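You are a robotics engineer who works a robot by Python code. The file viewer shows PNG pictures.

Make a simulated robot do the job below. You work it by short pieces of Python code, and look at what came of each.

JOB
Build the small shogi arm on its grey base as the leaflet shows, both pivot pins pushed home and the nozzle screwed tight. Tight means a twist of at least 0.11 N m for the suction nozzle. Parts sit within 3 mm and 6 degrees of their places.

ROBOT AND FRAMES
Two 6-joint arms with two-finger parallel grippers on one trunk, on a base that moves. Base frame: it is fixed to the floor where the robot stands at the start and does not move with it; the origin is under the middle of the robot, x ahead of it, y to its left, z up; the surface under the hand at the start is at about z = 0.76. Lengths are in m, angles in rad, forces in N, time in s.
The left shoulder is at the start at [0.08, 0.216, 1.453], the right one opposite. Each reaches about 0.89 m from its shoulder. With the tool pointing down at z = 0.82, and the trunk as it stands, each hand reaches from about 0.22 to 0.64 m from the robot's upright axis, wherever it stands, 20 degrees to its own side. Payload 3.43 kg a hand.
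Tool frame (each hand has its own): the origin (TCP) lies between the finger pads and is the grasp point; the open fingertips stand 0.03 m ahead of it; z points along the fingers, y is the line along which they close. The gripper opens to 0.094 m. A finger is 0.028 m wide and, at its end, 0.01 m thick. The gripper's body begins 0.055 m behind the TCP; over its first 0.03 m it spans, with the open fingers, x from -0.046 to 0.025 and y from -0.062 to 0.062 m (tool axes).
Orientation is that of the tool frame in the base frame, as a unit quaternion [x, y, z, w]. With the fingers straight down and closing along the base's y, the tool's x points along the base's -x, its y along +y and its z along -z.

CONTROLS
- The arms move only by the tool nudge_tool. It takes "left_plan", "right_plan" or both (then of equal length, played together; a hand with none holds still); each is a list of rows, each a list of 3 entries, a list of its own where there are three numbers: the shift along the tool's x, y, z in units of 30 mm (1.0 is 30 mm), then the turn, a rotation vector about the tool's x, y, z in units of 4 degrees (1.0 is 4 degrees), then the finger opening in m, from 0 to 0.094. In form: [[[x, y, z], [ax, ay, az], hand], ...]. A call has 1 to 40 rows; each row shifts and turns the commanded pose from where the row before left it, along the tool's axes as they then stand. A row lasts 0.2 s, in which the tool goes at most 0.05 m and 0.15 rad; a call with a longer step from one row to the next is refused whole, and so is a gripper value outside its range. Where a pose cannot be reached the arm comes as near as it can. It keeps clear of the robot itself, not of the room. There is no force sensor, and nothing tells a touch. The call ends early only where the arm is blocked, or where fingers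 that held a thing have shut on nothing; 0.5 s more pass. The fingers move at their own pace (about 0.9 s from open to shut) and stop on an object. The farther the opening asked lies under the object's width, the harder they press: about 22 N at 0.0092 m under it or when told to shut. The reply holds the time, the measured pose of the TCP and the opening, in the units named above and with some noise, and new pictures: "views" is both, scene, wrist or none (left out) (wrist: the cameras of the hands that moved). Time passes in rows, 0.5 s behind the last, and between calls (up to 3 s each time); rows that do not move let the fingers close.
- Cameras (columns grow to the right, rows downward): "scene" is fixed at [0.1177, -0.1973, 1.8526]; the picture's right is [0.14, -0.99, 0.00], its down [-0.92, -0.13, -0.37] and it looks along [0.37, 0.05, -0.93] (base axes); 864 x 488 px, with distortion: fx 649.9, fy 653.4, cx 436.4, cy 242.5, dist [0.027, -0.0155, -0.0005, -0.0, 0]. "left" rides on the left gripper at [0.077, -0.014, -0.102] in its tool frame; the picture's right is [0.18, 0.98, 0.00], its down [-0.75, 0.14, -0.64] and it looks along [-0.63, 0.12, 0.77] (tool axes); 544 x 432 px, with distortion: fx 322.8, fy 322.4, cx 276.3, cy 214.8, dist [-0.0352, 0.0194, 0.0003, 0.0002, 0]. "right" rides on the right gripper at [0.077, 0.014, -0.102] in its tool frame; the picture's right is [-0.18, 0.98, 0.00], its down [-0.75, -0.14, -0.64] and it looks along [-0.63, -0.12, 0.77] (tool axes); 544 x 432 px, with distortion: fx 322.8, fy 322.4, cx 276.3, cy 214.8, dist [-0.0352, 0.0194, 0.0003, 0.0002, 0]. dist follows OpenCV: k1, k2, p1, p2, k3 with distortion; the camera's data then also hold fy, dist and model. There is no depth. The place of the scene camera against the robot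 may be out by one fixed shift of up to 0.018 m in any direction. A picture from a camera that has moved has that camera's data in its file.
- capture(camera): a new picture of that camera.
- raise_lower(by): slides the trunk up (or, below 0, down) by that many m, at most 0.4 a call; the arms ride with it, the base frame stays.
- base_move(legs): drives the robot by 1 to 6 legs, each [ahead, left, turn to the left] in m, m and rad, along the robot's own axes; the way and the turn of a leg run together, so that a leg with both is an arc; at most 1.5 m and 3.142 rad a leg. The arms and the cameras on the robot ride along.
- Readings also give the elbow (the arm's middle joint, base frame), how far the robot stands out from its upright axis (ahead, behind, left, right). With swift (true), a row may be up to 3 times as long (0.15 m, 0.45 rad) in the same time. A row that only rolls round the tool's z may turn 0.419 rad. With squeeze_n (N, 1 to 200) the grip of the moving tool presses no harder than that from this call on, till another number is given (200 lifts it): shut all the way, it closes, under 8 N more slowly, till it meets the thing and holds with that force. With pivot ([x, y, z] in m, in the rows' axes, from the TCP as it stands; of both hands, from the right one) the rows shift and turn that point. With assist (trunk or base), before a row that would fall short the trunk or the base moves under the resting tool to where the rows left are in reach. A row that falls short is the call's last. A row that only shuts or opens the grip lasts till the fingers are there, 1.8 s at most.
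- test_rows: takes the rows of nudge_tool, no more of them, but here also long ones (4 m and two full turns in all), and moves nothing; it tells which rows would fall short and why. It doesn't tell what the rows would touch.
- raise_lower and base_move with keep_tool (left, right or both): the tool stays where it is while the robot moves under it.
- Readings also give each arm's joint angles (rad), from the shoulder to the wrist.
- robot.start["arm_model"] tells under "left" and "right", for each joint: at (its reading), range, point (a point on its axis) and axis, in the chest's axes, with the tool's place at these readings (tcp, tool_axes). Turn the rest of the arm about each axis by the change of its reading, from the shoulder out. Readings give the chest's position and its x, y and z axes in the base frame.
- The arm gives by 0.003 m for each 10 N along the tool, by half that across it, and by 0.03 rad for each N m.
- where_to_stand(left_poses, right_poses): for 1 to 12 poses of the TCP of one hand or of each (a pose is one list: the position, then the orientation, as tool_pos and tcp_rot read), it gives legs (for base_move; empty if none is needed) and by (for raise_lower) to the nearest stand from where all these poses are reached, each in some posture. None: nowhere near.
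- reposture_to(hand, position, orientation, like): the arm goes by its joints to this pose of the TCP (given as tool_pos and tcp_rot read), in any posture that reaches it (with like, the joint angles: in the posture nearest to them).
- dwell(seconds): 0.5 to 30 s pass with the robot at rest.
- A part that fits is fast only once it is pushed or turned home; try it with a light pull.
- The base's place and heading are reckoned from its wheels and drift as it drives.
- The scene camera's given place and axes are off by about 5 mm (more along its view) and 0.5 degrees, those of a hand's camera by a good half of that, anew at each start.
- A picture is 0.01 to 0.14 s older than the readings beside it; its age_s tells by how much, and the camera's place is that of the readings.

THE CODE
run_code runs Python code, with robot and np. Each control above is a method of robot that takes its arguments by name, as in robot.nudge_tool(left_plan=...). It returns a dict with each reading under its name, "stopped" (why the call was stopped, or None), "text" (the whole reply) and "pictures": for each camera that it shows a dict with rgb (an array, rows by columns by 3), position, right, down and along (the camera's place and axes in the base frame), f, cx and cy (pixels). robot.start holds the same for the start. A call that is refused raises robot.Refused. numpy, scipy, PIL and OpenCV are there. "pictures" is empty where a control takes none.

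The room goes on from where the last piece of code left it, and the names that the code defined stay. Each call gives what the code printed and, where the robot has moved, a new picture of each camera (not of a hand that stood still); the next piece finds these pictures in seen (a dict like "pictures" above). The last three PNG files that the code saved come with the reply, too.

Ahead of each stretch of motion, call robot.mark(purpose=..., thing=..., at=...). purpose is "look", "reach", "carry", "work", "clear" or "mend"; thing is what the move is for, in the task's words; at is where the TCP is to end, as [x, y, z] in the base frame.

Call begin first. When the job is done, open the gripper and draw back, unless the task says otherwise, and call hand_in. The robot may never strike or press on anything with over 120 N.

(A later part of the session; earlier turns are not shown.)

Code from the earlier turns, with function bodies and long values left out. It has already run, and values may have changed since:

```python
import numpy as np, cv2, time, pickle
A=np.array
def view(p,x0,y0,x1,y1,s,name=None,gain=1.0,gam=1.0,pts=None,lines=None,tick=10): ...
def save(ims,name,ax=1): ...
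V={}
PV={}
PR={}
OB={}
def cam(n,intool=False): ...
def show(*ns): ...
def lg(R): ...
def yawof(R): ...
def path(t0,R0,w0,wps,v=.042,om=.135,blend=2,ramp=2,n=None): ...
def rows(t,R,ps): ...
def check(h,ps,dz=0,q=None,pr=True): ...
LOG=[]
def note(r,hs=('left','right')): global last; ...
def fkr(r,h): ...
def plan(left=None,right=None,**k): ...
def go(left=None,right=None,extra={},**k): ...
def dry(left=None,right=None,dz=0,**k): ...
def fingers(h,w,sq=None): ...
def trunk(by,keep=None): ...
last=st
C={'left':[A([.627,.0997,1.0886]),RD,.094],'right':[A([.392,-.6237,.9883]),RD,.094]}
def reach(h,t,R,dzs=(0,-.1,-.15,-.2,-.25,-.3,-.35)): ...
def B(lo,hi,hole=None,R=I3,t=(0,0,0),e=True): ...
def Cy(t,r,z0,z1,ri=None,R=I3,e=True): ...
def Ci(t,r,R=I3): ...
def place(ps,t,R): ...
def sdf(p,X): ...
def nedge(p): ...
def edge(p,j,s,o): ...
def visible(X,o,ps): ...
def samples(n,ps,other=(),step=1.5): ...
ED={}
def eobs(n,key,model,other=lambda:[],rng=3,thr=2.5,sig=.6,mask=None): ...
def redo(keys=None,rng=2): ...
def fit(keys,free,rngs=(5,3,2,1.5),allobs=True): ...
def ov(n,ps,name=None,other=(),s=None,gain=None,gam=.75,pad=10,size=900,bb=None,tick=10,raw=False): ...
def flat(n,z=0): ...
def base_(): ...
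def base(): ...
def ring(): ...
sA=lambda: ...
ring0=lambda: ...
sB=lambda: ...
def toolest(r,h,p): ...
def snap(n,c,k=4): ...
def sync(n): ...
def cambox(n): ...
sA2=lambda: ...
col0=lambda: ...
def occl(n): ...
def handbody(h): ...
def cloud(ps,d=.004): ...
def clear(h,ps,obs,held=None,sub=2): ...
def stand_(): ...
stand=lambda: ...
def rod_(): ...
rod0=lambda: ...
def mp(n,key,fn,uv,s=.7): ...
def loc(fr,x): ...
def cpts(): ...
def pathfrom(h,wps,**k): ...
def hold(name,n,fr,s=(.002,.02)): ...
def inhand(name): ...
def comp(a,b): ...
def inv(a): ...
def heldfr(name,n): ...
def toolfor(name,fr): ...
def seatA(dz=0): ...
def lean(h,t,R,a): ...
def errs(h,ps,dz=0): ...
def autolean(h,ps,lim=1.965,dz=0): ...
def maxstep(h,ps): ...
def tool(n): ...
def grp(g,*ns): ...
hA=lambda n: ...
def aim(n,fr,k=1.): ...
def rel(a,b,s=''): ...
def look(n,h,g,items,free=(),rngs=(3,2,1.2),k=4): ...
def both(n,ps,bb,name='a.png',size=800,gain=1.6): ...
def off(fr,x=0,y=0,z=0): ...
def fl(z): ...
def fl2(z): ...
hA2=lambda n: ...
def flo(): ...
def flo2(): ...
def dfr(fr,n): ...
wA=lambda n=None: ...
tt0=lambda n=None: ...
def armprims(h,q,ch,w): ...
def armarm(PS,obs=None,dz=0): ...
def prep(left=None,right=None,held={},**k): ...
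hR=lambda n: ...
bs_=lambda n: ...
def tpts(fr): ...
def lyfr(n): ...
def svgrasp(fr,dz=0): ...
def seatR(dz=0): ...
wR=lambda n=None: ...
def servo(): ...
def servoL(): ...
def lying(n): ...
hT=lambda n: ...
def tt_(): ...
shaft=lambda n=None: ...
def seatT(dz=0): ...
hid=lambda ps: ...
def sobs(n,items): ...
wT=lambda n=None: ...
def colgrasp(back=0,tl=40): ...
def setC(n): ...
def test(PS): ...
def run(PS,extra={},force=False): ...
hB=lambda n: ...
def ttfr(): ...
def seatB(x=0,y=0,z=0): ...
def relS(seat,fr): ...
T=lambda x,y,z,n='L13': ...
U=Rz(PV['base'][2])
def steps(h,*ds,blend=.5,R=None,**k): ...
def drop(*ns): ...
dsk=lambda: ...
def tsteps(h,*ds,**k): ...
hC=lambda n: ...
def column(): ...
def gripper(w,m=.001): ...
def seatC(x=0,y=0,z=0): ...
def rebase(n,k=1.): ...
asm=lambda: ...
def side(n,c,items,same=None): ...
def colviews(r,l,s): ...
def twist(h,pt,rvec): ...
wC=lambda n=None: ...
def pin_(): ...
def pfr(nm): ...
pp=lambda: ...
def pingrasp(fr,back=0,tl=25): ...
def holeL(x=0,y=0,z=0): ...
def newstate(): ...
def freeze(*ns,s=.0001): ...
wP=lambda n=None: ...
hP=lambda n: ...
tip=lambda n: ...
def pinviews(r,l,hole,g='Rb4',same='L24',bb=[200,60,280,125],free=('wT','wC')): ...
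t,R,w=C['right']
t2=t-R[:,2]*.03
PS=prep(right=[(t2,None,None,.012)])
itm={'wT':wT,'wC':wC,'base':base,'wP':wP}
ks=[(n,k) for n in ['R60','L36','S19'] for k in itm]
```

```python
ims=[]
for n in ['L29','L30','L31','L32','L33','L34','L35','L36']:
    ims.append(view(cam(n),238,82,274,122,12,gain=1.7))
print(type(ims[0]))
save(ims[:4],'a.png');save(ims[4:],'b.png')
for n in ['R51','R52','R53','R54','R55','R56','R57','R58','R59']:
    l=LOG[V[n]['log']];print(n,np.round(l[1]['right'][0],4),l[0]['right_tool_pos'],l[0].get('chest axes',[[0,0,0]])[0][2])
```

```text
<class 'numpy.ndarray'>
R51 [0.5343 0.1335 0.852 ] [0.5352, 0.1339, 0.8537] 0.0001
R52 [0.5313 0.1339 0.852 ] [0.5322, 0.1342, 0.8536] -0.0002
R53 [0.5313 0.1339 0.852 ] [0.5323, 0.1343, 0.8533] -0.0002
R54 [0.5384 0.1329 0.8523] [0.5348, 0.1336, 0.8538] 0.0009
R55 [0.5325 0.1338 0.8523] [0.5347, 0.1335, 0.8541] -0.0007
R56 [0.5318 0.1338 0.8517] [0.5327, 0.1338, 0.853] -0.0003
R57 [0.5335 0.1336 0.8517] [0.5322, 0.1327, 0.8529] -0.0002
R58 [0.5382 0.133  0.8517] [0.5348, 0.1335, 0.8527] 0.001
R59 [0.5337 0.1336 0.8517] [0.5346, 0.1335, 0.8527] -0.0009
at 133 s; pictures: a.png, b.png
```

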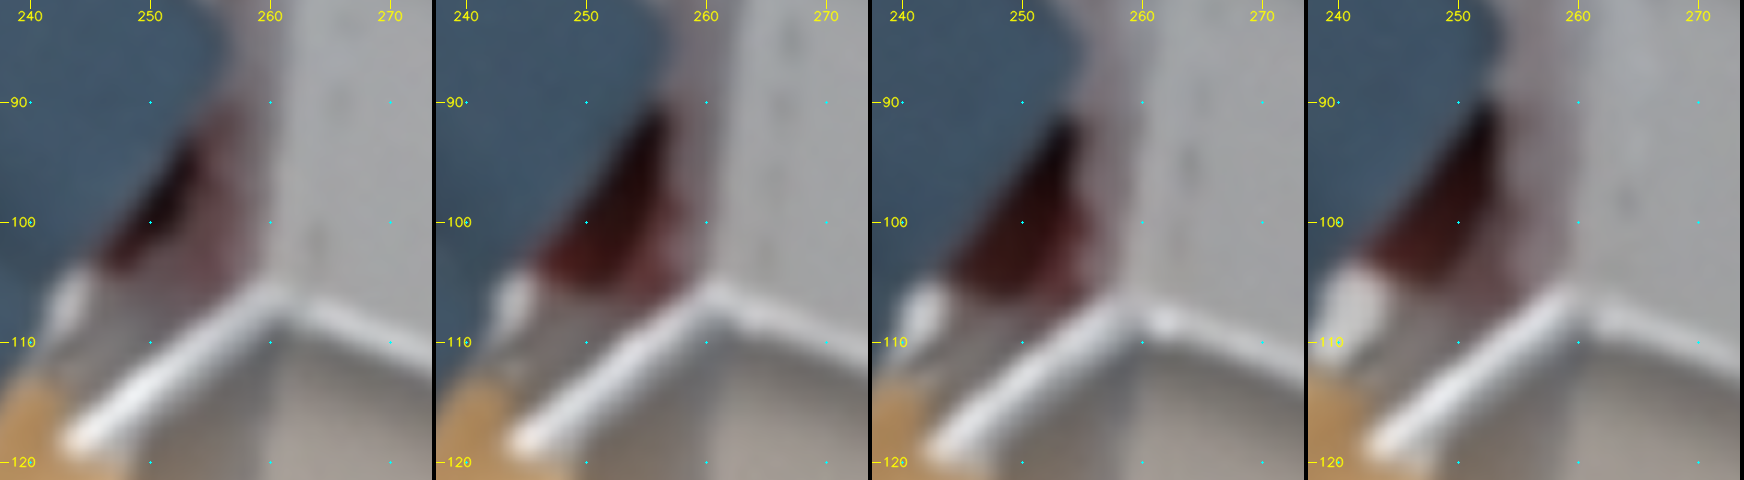

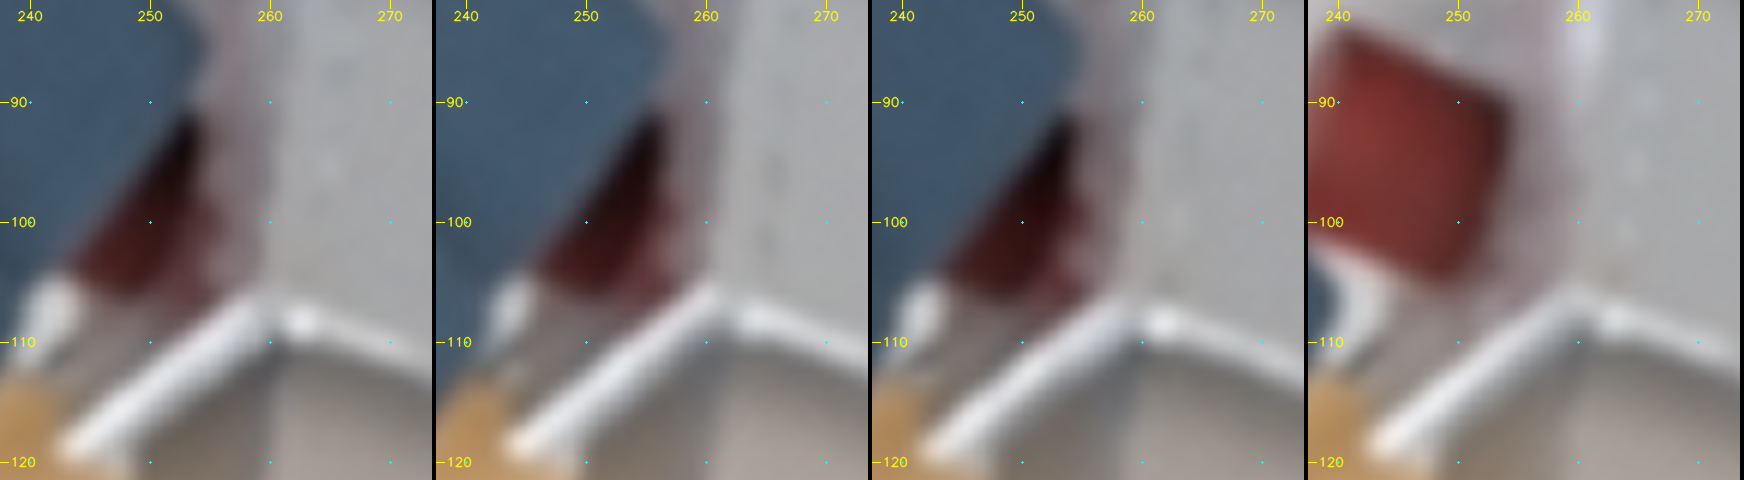

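```python
i0=V['R46']['log']
nm={}
for n in V:
    if n.startswith('R') and 'log' in V[n]: nm.setdefault(V[n]['log'],[]).append(n)
o=A(LOG[V['R58']['log']][0]['right_tool_pos'])
print(LOG[-1][0].keys())
for i in range(i0,len(LOG)):
    r,c=LOG[i][0],LOG[i][1]['right']
    cm=U.T@(c[0]-o)*1e3;rd=U.T@(A(r['right_tool_pos'])-o)*1e3
    print(i,r.get('t'),'cmd',np.round(cm,1),'rd',np.round(rd,1),'c-r',np.round(cm-rd,1),'w',r['right_width'],'ch',np.round((A(r['chest position'])-[0,0,1.47])*1e3,1),np.round(A(r['chest axes'])[[2,2,0],[0,1,1]]*1e3,1),nm.get(i,''))
```

```text
dict_keys(['stopped', 'text', 't', 'left_tool_pos', 'left_tcp_rot', 'left_width', 'left_joint angles', 'left_elbow', 'right_tool_pos', 'right_tcp_rot', 'right_width', 'right_joint angles', 'right_elbow', "right joints allow a turn about the tool's z of", 'trunk travel left (down, up)', 'robot x, y, heading', 'stands out', 'chest position', 'chest axes'])
68 118.0 cmd [ -0.8 -22.5   0.8] rd [ -0.3 -21.6   4.2] c-r [-0.5 -1.  -3.4] w 0.0135 ch [0.6 0.3 1.6] [0.2 0.  0. ] ['R46']
69 119.2 cmd [ -0.  -17.5  -1.2] rd [ -0.3 -16.8   1.7] c-r [ 0.3 -0.7 -2.9] w 0.0135 ch [0.8 0.5 1.6] [0.2 0.1 0. ] ['R47']
70 120.8 cmd [ 0.1 -5.5 -0.7] rd [-1.1 -4.   2.4] c-r [ 1.1 -1.5 -3.1] w 0.0135 ch [0.5 0.5 1.6] [0.  0.2 0. ] ['R48']
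71 122.2 cmd [ 0.1  3.7 -0.7] rd [1.5 2.  0.5] c-r [-1.5  1.6 -1.2] w 0.0135 ch [-0.4 -0.6  1.6] [-0.6  0.2  0. ] ['R49']
72 122.7 cmd [ 0.1  4.9 -0.7] rd [1.6 2.  0.6] c-r [-1.6  2.8 -1.3] w 0.0135 ch [-0.4 -0.2  1.5] [-0.7  0.5  0.2] ['R50']
73 123.8 cmd [ 0.1 -0.5 -0.7] rd [-0.5  0.3  1. ] c-r [ 0.5 -0.9 -1.7] w 0.0136 ch [-0.1 -0.8  0.7] [-0.1  0.  -0.2] ['R51']
74 124.5 cmd [ 0.1 -0.5 -0.7] rd [-0.6  0.5  2.1] c-r [ 0.7 -1.1 -2.8] w 0.0244 ch [ 0.4 -0.6  0.7] [0.3 0.2 0. ] 
75 125.2 cmd [ 0.1 -3.5 -0.7] rd [-0.3 -2.7  0.9] c-r [ 0.4 -0.9 -1.6] w 0.0244 ch [ 0.3 -0.7  0.7] [0.2 0.1 0. ] ['R52']
76 126.0 cmd [ 0.1 -3.5 -0.7] rd [-0.4 -2.6  0.6] c-r [ 0.5 -0.9 -1.3] w 0.0136 ch [ 0.3 -0.7  0.7] [0.2 0.1 0. ] ['R53']
77 127.3 cmd [ 0.1  3.7 -0.4] rd [-0.1 -0.   1.1] c-r [ 0.2  3.7 -1.5] w 0.0136 ch [-1.2  1.1  0.7] [-0.9  0.3  0.2] ['R54']
78 128.1 cmd [ 0.1 -2.3 -0.4] rd [ 0.  -0.1  1.4] c-r [ 0.1 -2.2 -1.8] w 0.0135 ch [1.3 0.6 1.9] [ 0.7  0.5 -0.1] ['R55']
79 129.0 cmd [ 0.1 -3.  -1. ] rd [-0.  -2.1  0.3] c-r [ 0.1 -0.9 -1.3] w 0.0135 ch [0.5 1.3 1.4] [ 0.3  0.3 -0.1] ['R56']
80 129.5 cmd [ 0.1 -1.3 -1. ] rd [ 1.2 -2.5  0.2] c-r [-1.1  1.1 -1.2] w 0.0135 ch [0.3 1.7 1.3] [0.2 0.5 0.2] ['R57']
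81 130.4 cmd [ 0.1  3.5 -1. ] rd [0. 0. 0.] c-r [ 0.1  3.5 -1. ] w 0.0135 ch [-2.4  1.6  0.9] [-1.   0.7  0.3] ['R58']
82 131.1 cmd [ 0.1 -1.1 -1. ] rd [ 0.  -0.2  0. ] c-r [ 0.  -0.9 -1. ] w 0.0135 ch [0.4 0.3 0.2] [ 0.9  0.6 -0.2] ['R59']
83 131.8 cmd [ 0.1 -1.1 -1. ] rd [ 1.7 -2.1  1.7] c-r [-1.6  1.  -2.7] w 0.0326 ch [ 0.3 -0.5  0.6] [ 0.  -0.1 -0.2] 
84 133.1 cmd [ -0.1 -13.8  26.2] rd [  1.6 -14.9  28. ] c-r [-1.7  1.1 -1.8] w 0.0326 ch [0.6 0.  0.5] [0.2 0.1 0. ] ['R60']
at 133 s; pictures: none, as the robot has not moved
```

```python
o58=A(LOG[V['R58']['log']][0]['right_tool_pos'])
tg=o58+U@A([-.4,-1.5,-1.0])*1e-3
robot.mark(purpose='mend',thing='lower pivot pin',at=list(tg))
PS=prep(right=[(tg,None,.026,.011)]);run(PS)
print(np.round(U.T@(A(last['right_tool_pos'])-o58)*1e3,1))
fingers('right',0.0,200)
def rd(h='right',o=None):
    o=o58 if o is None else o;r=last;cm=U.T@(C[h][0]-o)*1e3;d=U.T@(A(r[h+'_tool_pos'])-o)*1e3
    print('cmd',np.round(cm,1),'rd',np.round(d,1),'c-r',np.round(cm-d,1),'w',r[h+'_width'],'ch',np.round((A(r['chest position'])-[0,0,1.47])*1e3,1),np.round(A(r['chest axes'])[[2,2,0],[0,1,1]]*1e3,1))
rd()
snap('R61','right');grp('Rb6','R61');snap('L37','left');grp('Lw3','L37')
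itm={'wT':wT,'wC':wC,'base':base}
for n in ['R61','L37']: sobs(n,itm)
fit([(n,k) for n in ['R61','L37'] for k in itm],['d_R61','d_L37','g_Rb6'],(3,2,1.2),False)
hold('hP2','R61',dfr(holeL(),'wP'));HP='hP2'
print(np.round(inhand('hP1')[0]*1e3,1),np.round(inhand('hP2')[0]*1e3,1))
both('L37',hP('R61')+wT()+wC(),[200,60,280,125],size=700,gain=1.6)
```

```text
right 5 rows err 0.0000 margin [1.07 1.56 0.53 2.43 0.91 1.86] end [-0.78  0.61  0.56 -0.43 -0.95  1.14] elbow [ 0.25 -0.05  1.19] minz 1.17 maxdq 0.09
  step 0.010 0.000
right clear {'body-col': (15.8, 4), 'fing-base': (1.4, 4), 'fing-col': (9.5, 4)}
arm-arm 0.026 @4 links-obs 0.064 @4
right cmd [0.5334 0.1341 0.8517] read-cmd [ 1.4 -0.2  2.4] [-0.5  0.9  2.4] fk-cmd [ 0.8 -0.5  2.3] [ 0.4 -0.9  4.3] w 0.0265
[-0.4 -0.1  1.4]
right cmd [0.5334 0.1341 0.8517] read-cmd [1.7 0.1 2. ] [-0.5  0.9  2.4] fk-cmd [ 0.1 -0.6  1.2] [1.1 1.7 4.7] w 0.0137
cmd [-0.4 -1.5 -1. ] rd [-0.7  0.2  1. ] c-r [ 0.3 -1.7 -2. ] w 0.0137 ch [0.6 0.  0.5] [0.2 0.2 0. ]
rms 0.37 n 2144 N 18
[-19.    0.5  28.8] [-17.8   0.3  29.1]
at 135 s; pictures: scene, right, a.png
```

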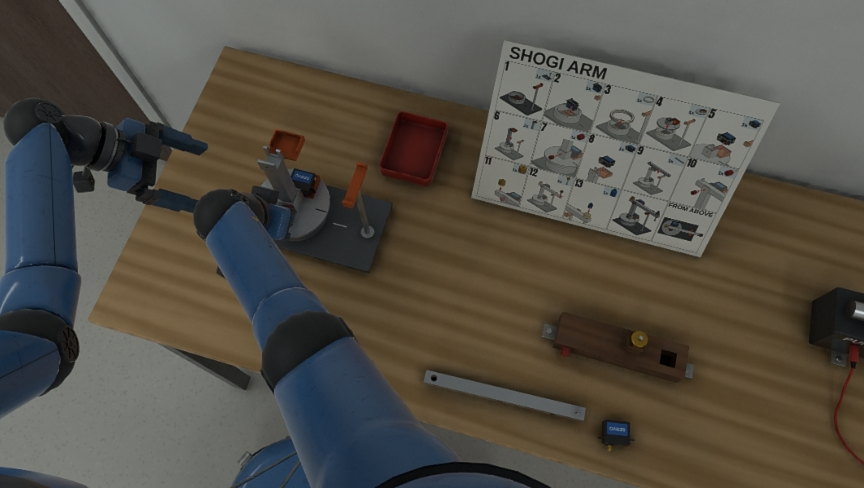

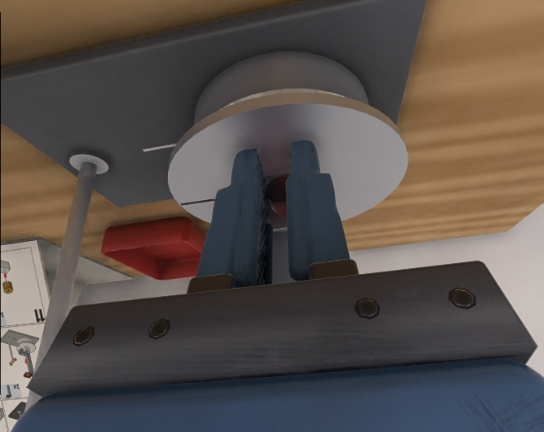

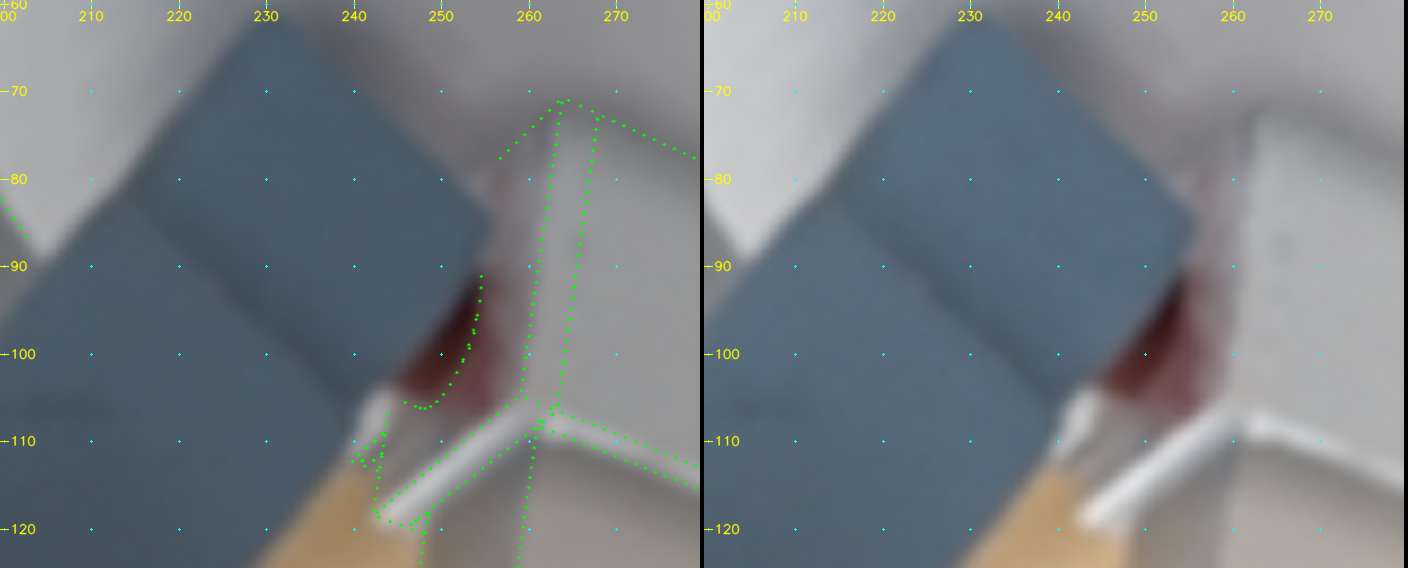

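```python
robot.mark(purpose='work',thing='lower pivot pin',at=list(C['right'][0]+U@[0,-.003,0]))
fingers('right',0.0,1.5);rd()
steps('right',(0,-3.0,0,1.5),blend=.3);rd()
def pinnow(r,l,bb=[200,60,280,125]):
    newstate();snap(r,'right');grp('Rb6',r);snap(l,'left');grp('Lw3',l)
    for n in [r,l]: sobs(n,itm)
    fit([(n,k) for n in [r,l] for k in itm],['d_'+r,'d_'+l,'wT','wC'],(4,2,1.2),False);show('wT','wC')
    rel(holeL(),heldfr(HP,r),'head(if no slip)');rel(holeL(),tip(r),'tip')
    both(l,hP(r)+wT()+wC(),bb,size=700,gain=1.6);drop(r,l)
pinnow('R62','L38')
save([view(cam(n),238,82,274,122,12,gain=1.7) for n in ['L34','L36','L37','L38']],'b.png')
```

```text
right cmd [0.5334 0.1341 0.8517] read-cmd [1.1 0.2 1.9] [ 0.8 -1.1  4.8] fk-cmd [ 0.9 -0.7  1.9] [ 0.5 -1.8  3.4] w 0.0146
cmd [-0.4 -1.5 -1. ] rd [-0.8 -0.4  0.9] c-r [ 0.4 -1.1 -1.9] w 0.0146 ch [0.6 0.  0.6] [0.2 0.1 0. ]
right cmd [0.5304 0.1345 0.8517] read-cmd [-0.9 -1.5  2.1] [1.  0.8 4.7] fk-cmd [0.3 1.  2.5] [0.1 0.9 4.2] w 0.0146
cmd [-0.4 -4.5 -1. ] rd [ 1.2 -5.2  1.1] c-r [-1.6  0.7 -2.1] w 0.0146 ch [1.1 2.1 1.2] [0.2 0.2 0. ]
rms 0.37 n 2217 N 24
wT [  0.7   0.1   2.2  -3.1   2.4 -16.2] +- [0.1 0.1 0.1 1.2 1.  4. ]
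wC [ 0.2  0.   0.7  5.4 -6.1 15.3] +- [0.4 0.2 0.1 2.  3.  4.9]
head(if no slip) mm [ 0.49 -5.34  0.13] deg [-0.01 -0.03  0.88]
tip mm [ 0.25 10.65  0.13] deg [-0.01 -0.03  0.88]
at 137 s; pictures: scene, right, a.png, b.png
```

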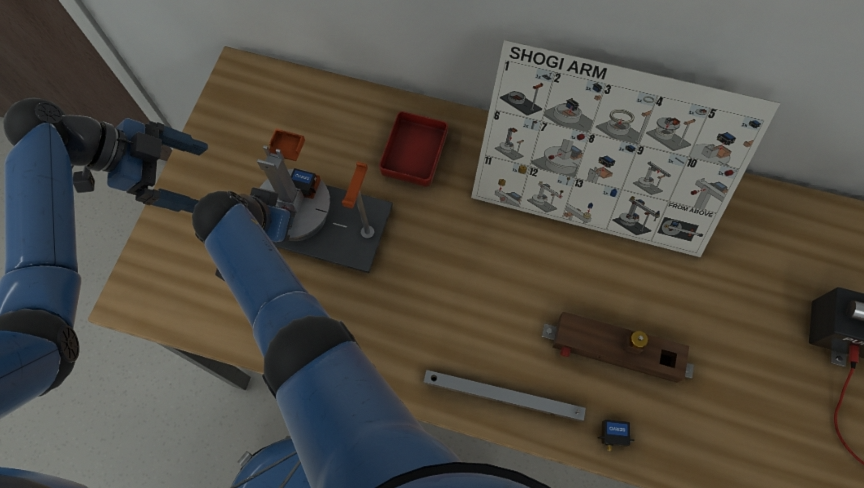

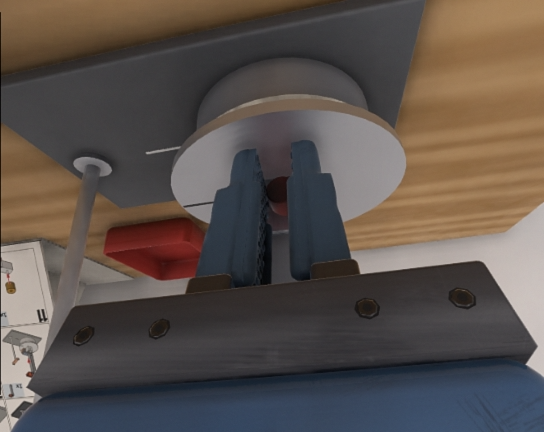

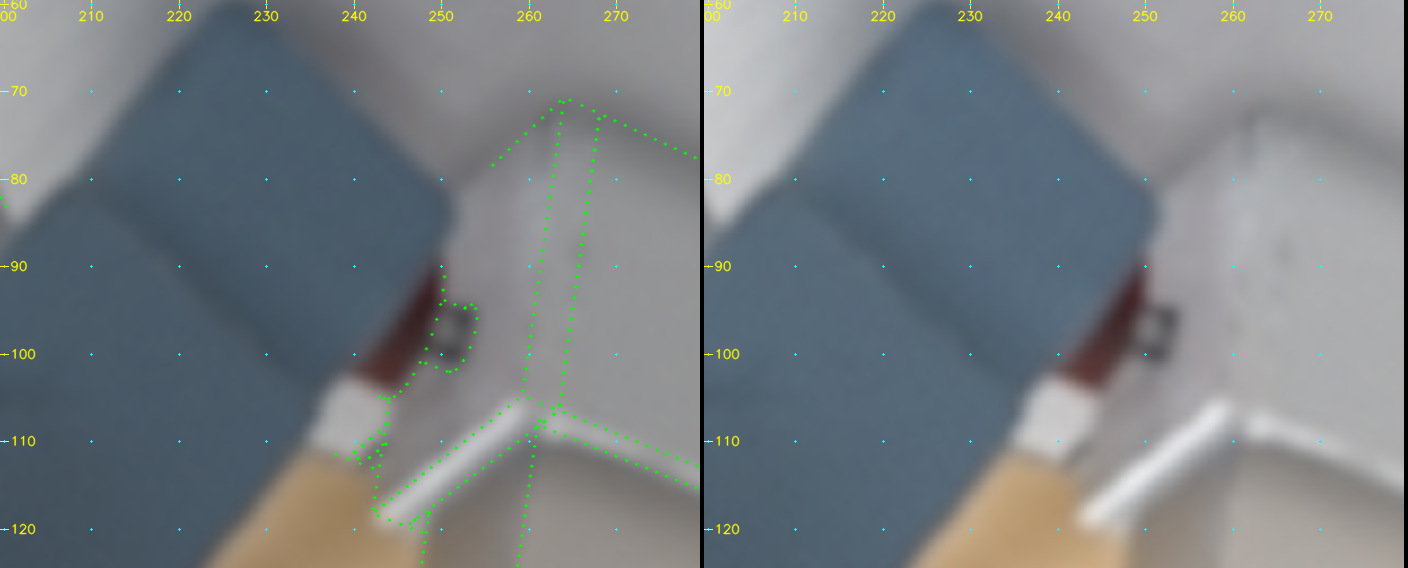

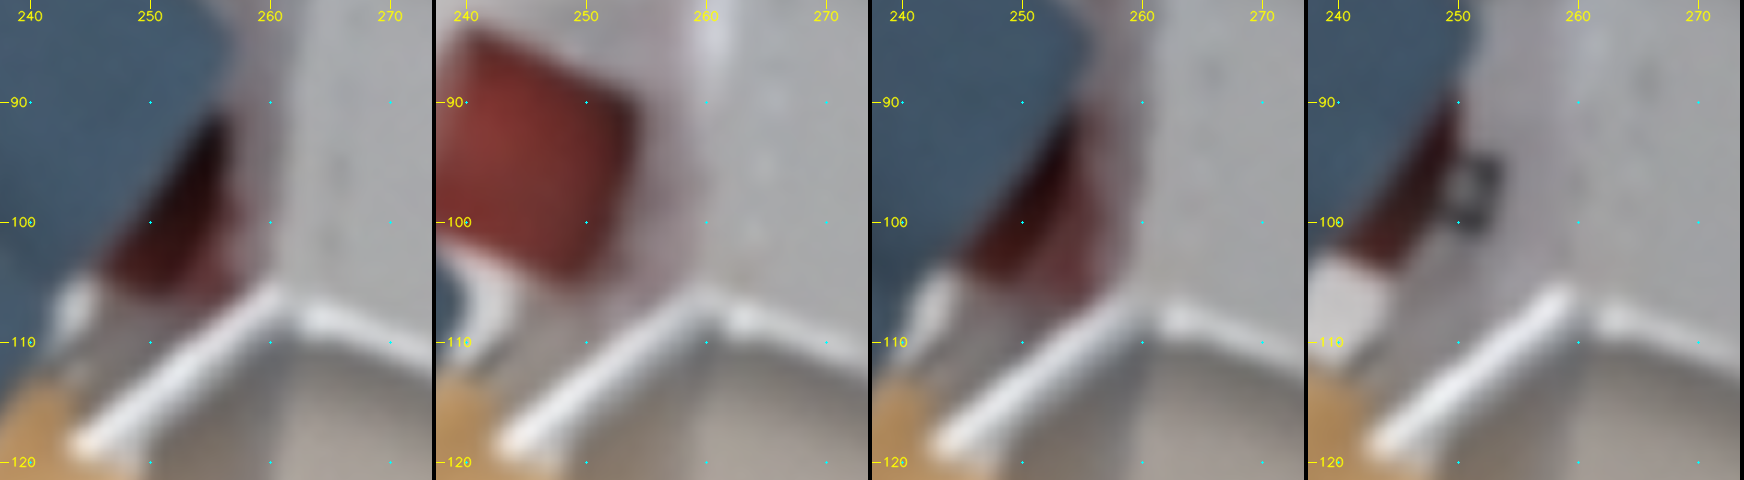

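```python
robot.mark(purpose='mend',thing='lower pivot pin',at=list(C['right'][0]+U@[0,-.017,0]))
pf=heldfr(HP,'R62')
t=C['right'][0]
PS={'right':[(t,C['right'][1],.021)]*2+[(t+U@[0,-.0012,0],C['right'][1],.021),(t+U@[0,-.0023,0],C['right'][1],.021)]}
run(PS,extra=dict(squeeze_n=200));rd()
fingers('right',0.0,200);rd()
newstate();snap('R63','right');grp('Rb6','R63');snap('L39','left');grp('Lw3','L39')
for n in ['R63','L39']: sobs(n,itm)
fit([(n,k) for n in ['R63','L39'] for k in itm],['d_R63','d_L39','wT','wC'],(3,2,1.2),False);show('wT','wC')
hold('hP3','R63',pf);HP='hP3';print(np.round(inhand('hP3')[0]*1e3,1))
both('L39',hP('R63')+wT()+wC(),[200,60,280,125],size=700,gain=1.6)
save([view(cam(n),232,82,274,122,12,gain=1.7) for n in ['L38','L39']],'b.png')
```

```text
right cmd [0.5281 0.1348 0.8517] read-cmd [ 1.7 -1.3  3. ] [1.  0.8 4.7] fk-cmd [2.  1.7 3.4] [1.4 0.3 4.4] w 0.0214
cmd [-0.4 -6.8 -1. ] rd [ 0.7 -5.   2. ] c-r [-1.1 -1.8 -3. ] w 0.0214 ch [1.1 2.  1.2] [0.3 0.1 0. ]
right cmd [0.5281 0.1348 0.8517] read-cmd [ 1.3 -1.3  3.1] [-0.8  2.9  4.3] fk-cmd [1.3 1.2 3.1] [-0.1  2.7  5.2] w 0.0138
cmd [-0.4 -6.8 -1. ] rd [ 0.7 -5.3  2.1] c-r [-1.1 -1.5 -3.1] w 0.0138 ch [1.1 2.  1.2] [0.3 0.1 0. ]
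rms 0.39 n 2137 N 24
wT [  0.7   0.1   2.1  -3.1   2.  -20.1] +- [0.1 0.1 0.1 1.2 1.  3.9]
wC [ -0.4   0.8   0.2   6.6  -0.2 -25.7] +- [0.5 0.3 0.1 2.1 2.9 5.9]
[-18.7   0.6  29.8]
at 140 s; pictures: scene, a.png, b.png
```

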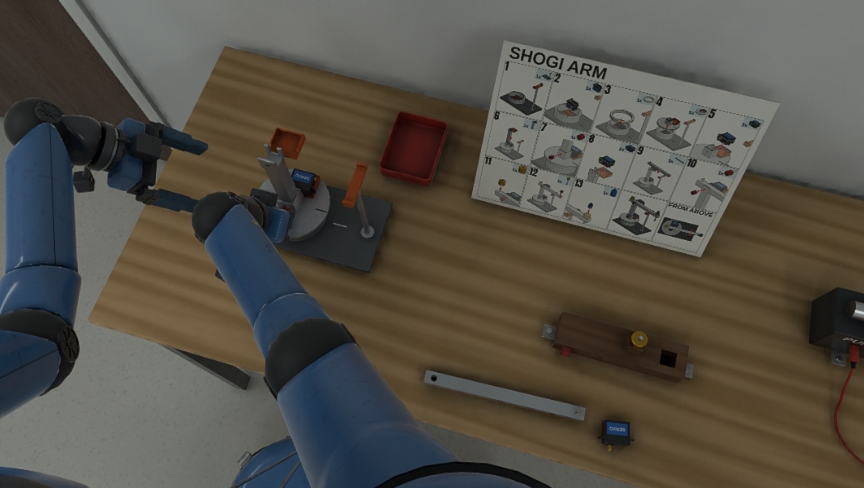

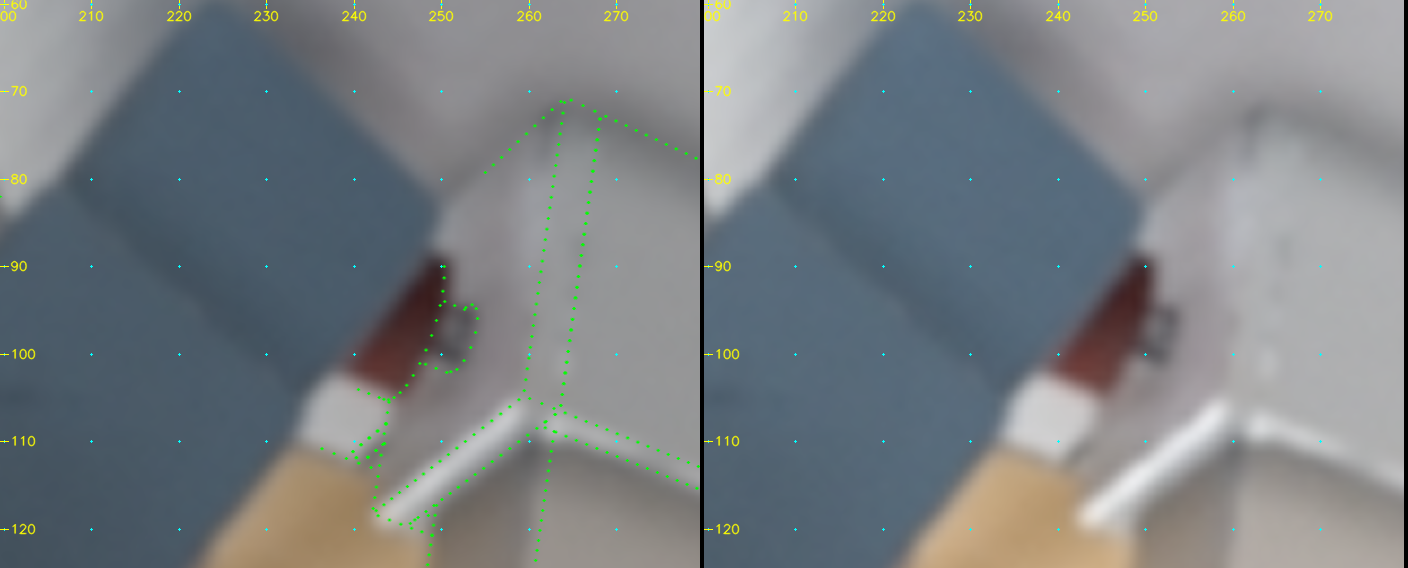

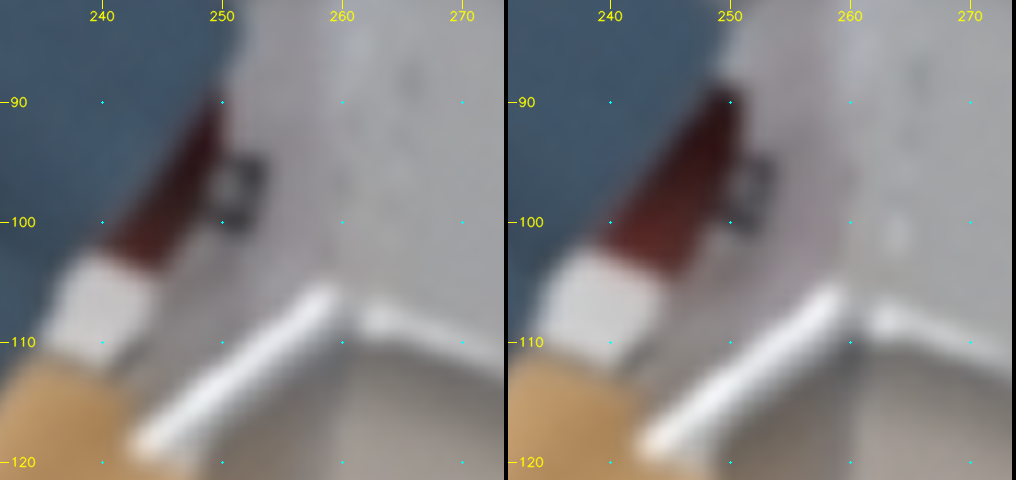

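```python
hold('hP3','R63',off(pf,y=.7))
steps('right',(0,-14.5,0,5),blend=.3);rd()
pinnow('R64','L40')
```

```text
right cmd [0.5138 0.1368 0.8517] read-cmd [-0.1  0.8  3.4] [1.  0.8 4.7] fk-cmd [0.5 2.2 2.9] [0.5 0.9 3.6] w 0.0137
cmd [ -0.4 -21.3  -1. ] rd [ -1.1 -21.5   2.4] c-r [ 0.7  0.2 -3.4] w 0.0137 ch [1.2 2.  1.2] [0.3 0.1 0. ]
rms 0.37 n 2437 N 24
wT [ 0.7  0.1  2.2 -1.3  2.1 -9.5] +- [0.1 0.1 0.1 1.3 1.  3.5]
wC [-0.2 -0.1  0.8  2.9 -5.   7.7] +- [0.2 0.2 0.1 2.  3.1 4.6]
head(if no slip) mm [ -1.01 -20.54   0.36] deg [0.05 0.11 0.57]
tip mm [-1.17 -4.54  0.37] deg [0.05 0.11 0.57]
at 141 s; pictures: scene, right, a.png
```

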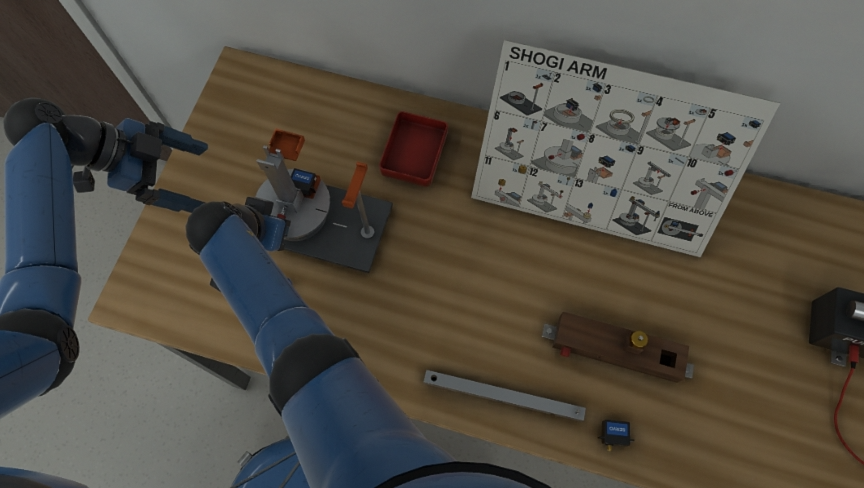

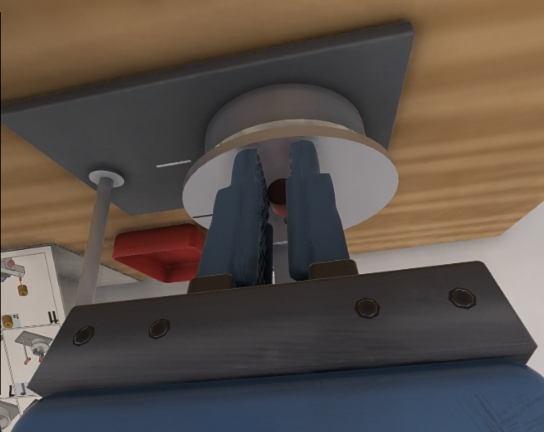

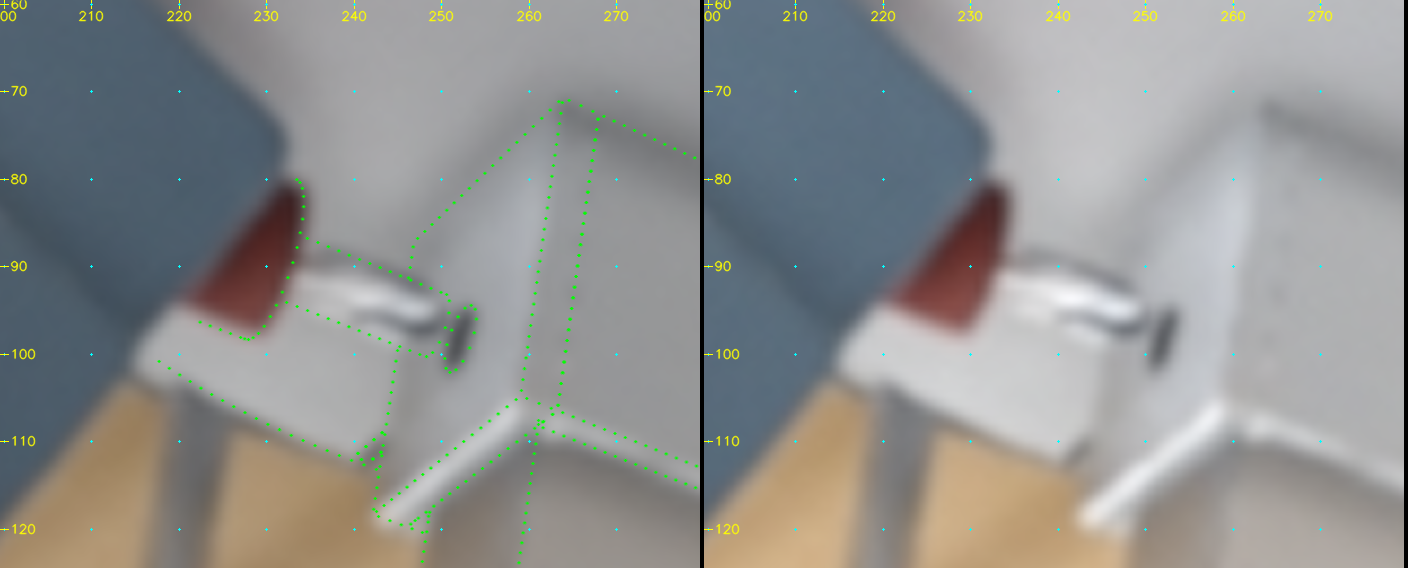

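```python
robot.mark(purpose='work',thing='lower pivot pin',at=list(C['right'][0]+U@[.001,.021,-.0006]))
steps('right',(.9,3,-.6,3),(0,15,0,5),(0,7,0,2.4),blend=.3);rd()
pinnow('R65','L41')
save([view(cam(n),238,82,274,122,12,gain=1.7) for n in ['L34','L36','L41']],'b.png')
```

```text
right cmd [0.5384 0.1325 0.8511] read-cmd [-4.7  0.1  3.7] [-0.2 11.1  4.3] fk-cmd [-5.6  1.5  2.6] [-2.7  9.4  2. ] w 0.0136
cmd [ 0.5  3.7 -1.6] rd [ 1.  -1.   2.1] c-r [-0.5  4.7 -3.7] w 0.0136 ch [-3.2  0.6  0.6] [-1.6  0.  -0.1]
rms 0.37 n 2153 N 24
wT [  0.7   0.1   2.2  -2.2   2.  -10.5] +- [0.1 0.1 0.1 1.1 1.  3.8]
wC [ 0.2  0.3  0.7  2.8 -3.9  6.5] +- [0.4 0.2 0.1 1.9 3.  4.7]
head(if no slip) mm [-0.27 -0.23 -0.32] deg [-0.37 -0.12  0.54]
tip mm [-0.42 15.77 -0.42] deg [-0.37 -0.12  0.54]
at 143 s; pictures: scene, right, a.png, b.png
```

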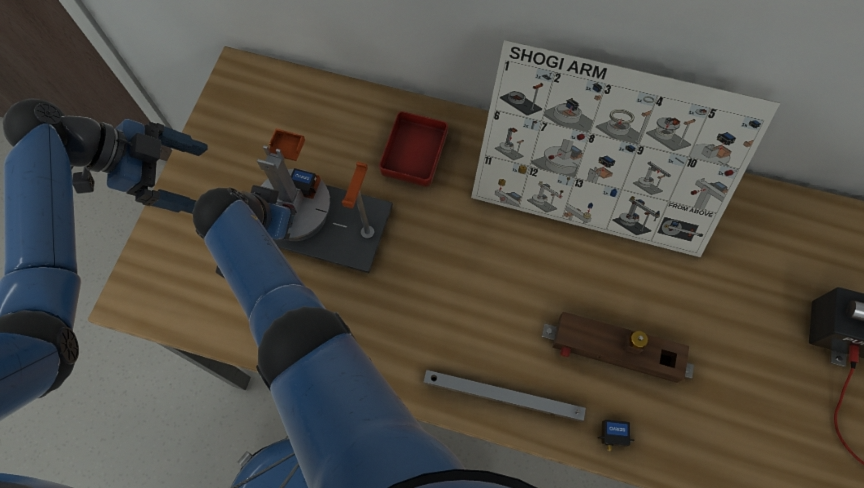

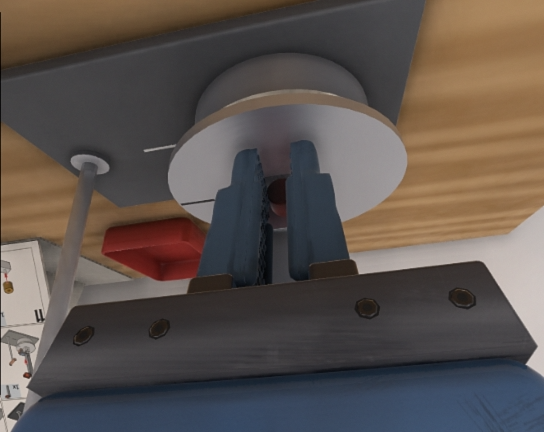

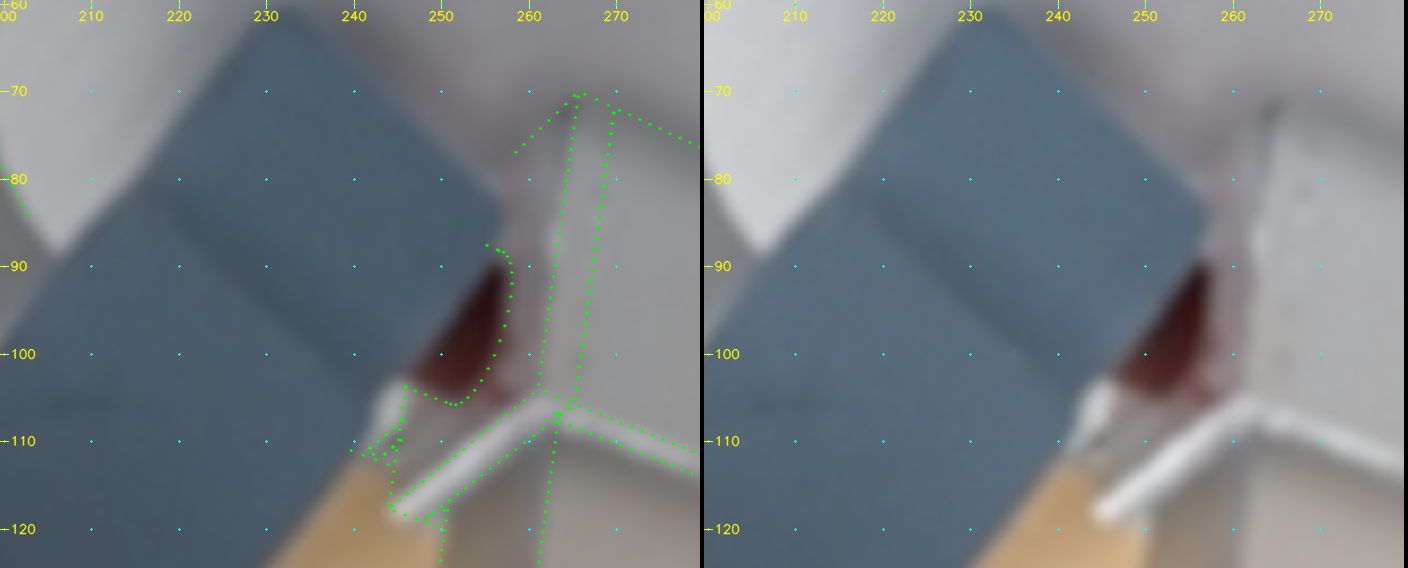

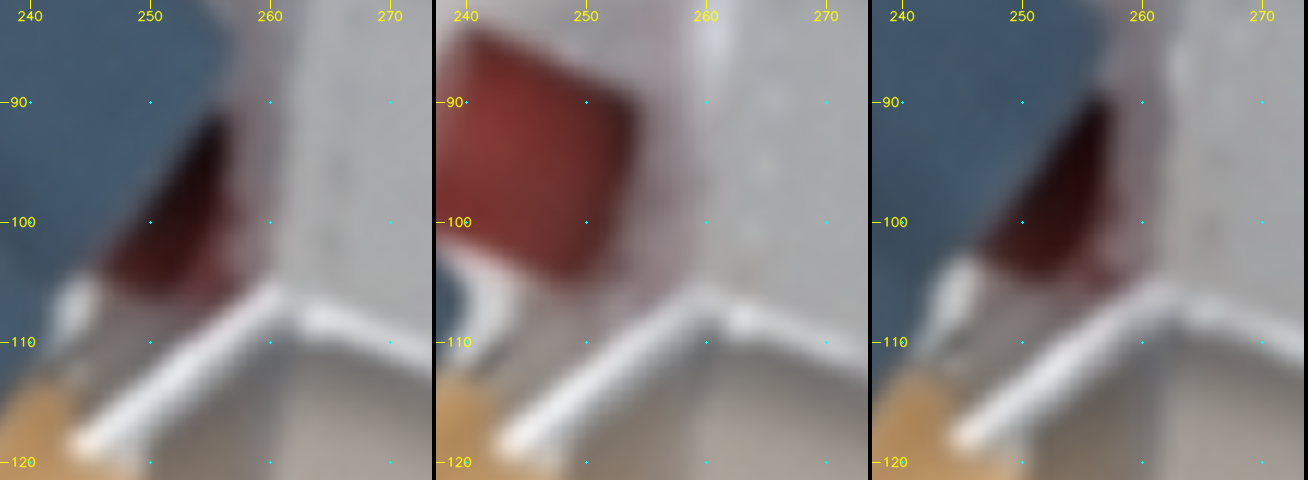

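```python
steps('right',(0,-3.0,0,3),blend=.3);rd()
t,R,w=C['right']
PS={'right':[(t,R,0.)]*3+[(t+U@[0,-.0015*k,0],R,0.) for k in (1,2,3,4)]}
run(PS,extra=dict(squeeze_n=1.5));rd()
pinnow('R66','L42')
save([view(cam(n),232,82,274,122,12,gain=1.7) for n in ['L41','L36','L42']],'b.png')
```

```text
right cmd [0.5354 0.1329 0.8511] read-cmd [-1.9 -0.4  3.4] [1.  0.8 4.7] fk-cmd [-1.   1.7  4.4] [ 2.4 -0.3  5.5] w 0.0136
cmd [ 0.5  0.7 -1.6] rd [ 1.2 -1.1  1.8] c-r [-0.7  1.8 -3.4] w 0.0136 ch [0.4 0.5 2.1] [-0.7  0.4  0.1]
right cmd [0.5295 0.1337 0.8511] read-cmd [ 0.4 -1.   1.6] [ 2.3 -1.2  7.2] fk-cmd [ 0.8 -1.6  2.2] [1.5 0.1 6.7] w 0.0146
cmd [ 0.5 -5.3 -1.6] rd [ 1.5 -4.7  0. ] c-r [-1.  -0.6 -1.6] w 0.0146 ch [ 0.2 -0.6  1.4] [0.2 0.3 0. ]
rms 0.37 n 2208 N 24
wT [  0.7   0.    2.2  -3.3   2.3 -15.8] +- [0.1 0.1 0.1 1.2 1.  3.9]
wC [ 0.2  0.2  0.7  5.2 -4.9 15.5] +- [0.4 0.2 0.1 2.  3.1 4.8]
head(if no slip) mm [ 0.4  -3.2  -1.06] deg [0.18 0.16 1.06]
tip mm [ 0.11 12.8  -1.01] deg [0.18 0.16 1.06]
at 145 s; pictures: scene, right, a.png, b.png
```

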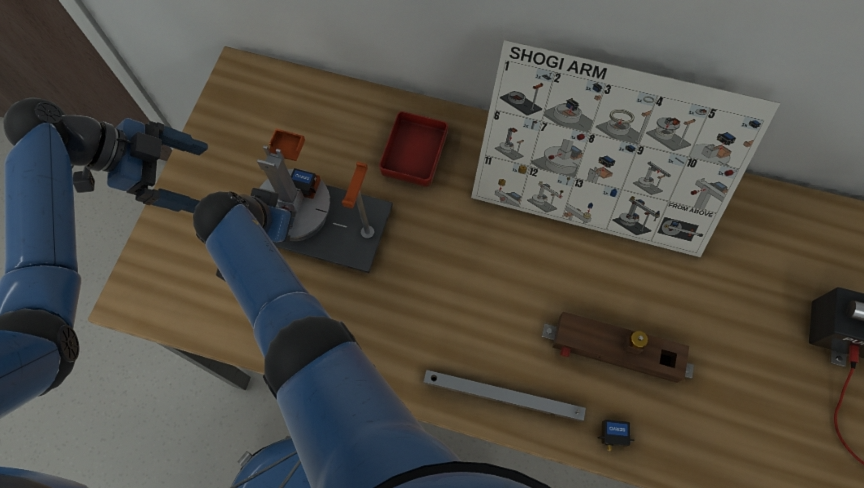

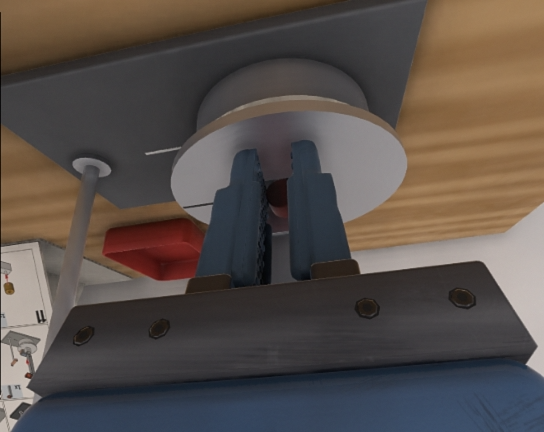

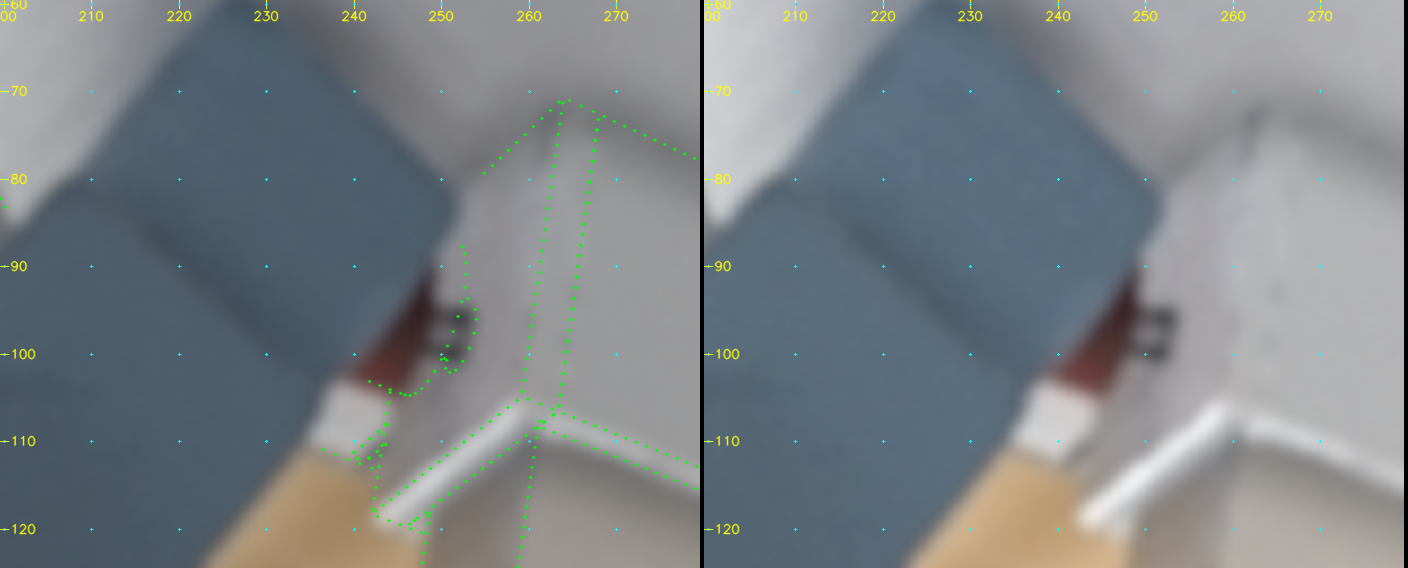

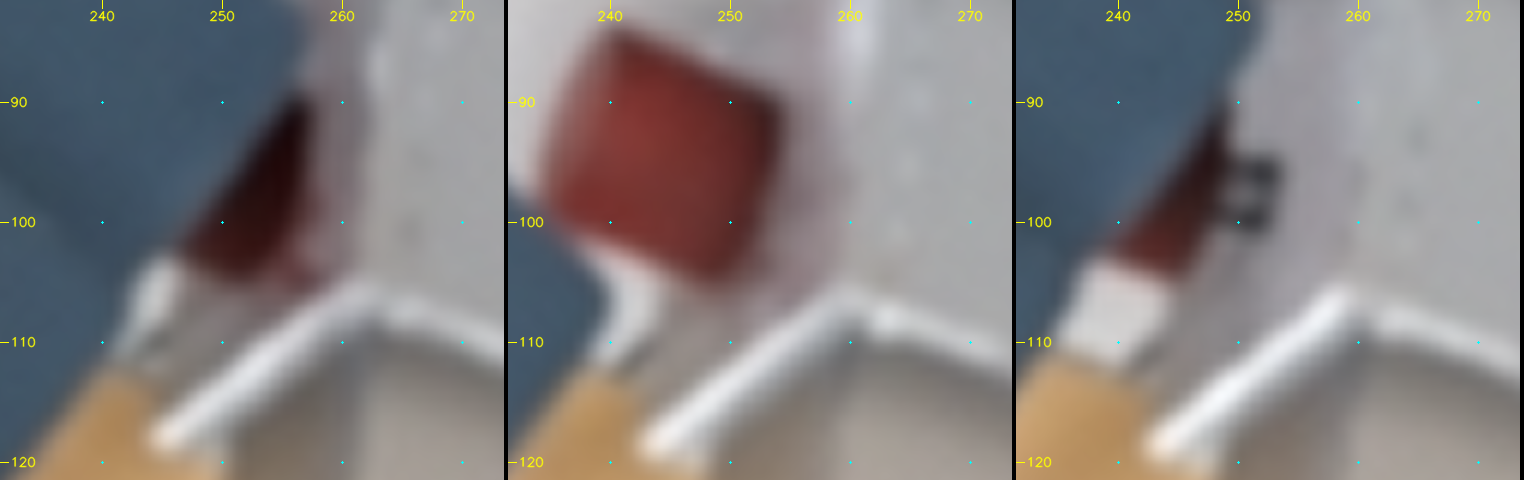

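```python
robot.mark(purpose='mend',thing='lower pivot pin',at=list(o58+U@[.001,-.001,.001]))
pf=off(heldfr(HP,'R66'),y=-2.3,z=.8)
t,R,w=C['right']
PS={'right':[(t,R,.021)]*2+[(t+U@[0,-.0014,.0003],R,.021),(t+U@[0,-.0028,.0006],R,.021),(t+U@[0,-.0028,.0006],R,0.)]}
run(PS,extra=dict(squeeze_n=200));rd()
newstate();snap('R67','right');grp('Rb6','R67');snap('L43','left');grp('Lw3','L43')
for n in ['R67','L43']: sobs(n,itm)
fit([(n,k) for n in ['R67','L43'] for k in itm],['d_R67','d_L43','wT','wC'],(3,2,1.2),False);show('wT','wC')
hold('hP4','R67',pf);HP='hP4';print(np.round(inhand('hP4')[0]*1e3,1))
both('L43',hP('R67')+wT()+wC(),[200,60,280,125],size=700,gain=1.6)
```

```text
right cmd [0.5267 0.1341 0.8517] read-cmd [-0.  -0.4  3.5] [ 2.3 -1.2  7.2] fk-cmd [ 0.3 -1.5  3.3] [ 3.5 -0.9  7.3] w 0.0133
cmd [ 0.5 -8.1 -1. ] rd [ 0.9 -8.1  2.5] c-r [-0.4 -0.  -3.5] w 0.0133 ch [ 0.2 -0.8  1.4] [0.2 0.2 0.1]
rms 0.37 n 2271 N 24
wT [  0.8   0.    2.2  -2.7   2.9 -11.1] +- [0.1 0.1 0.1 1.2 1.  4. ]
wC [ 0.1  0.3  0.7  4.4 -5.9  8.2] +- [0.4 0.2 0.1 2.  3.2 4.9]
[-20.3   0.9  31.2]
at 147 s; pictures: scene, right, a.png
```

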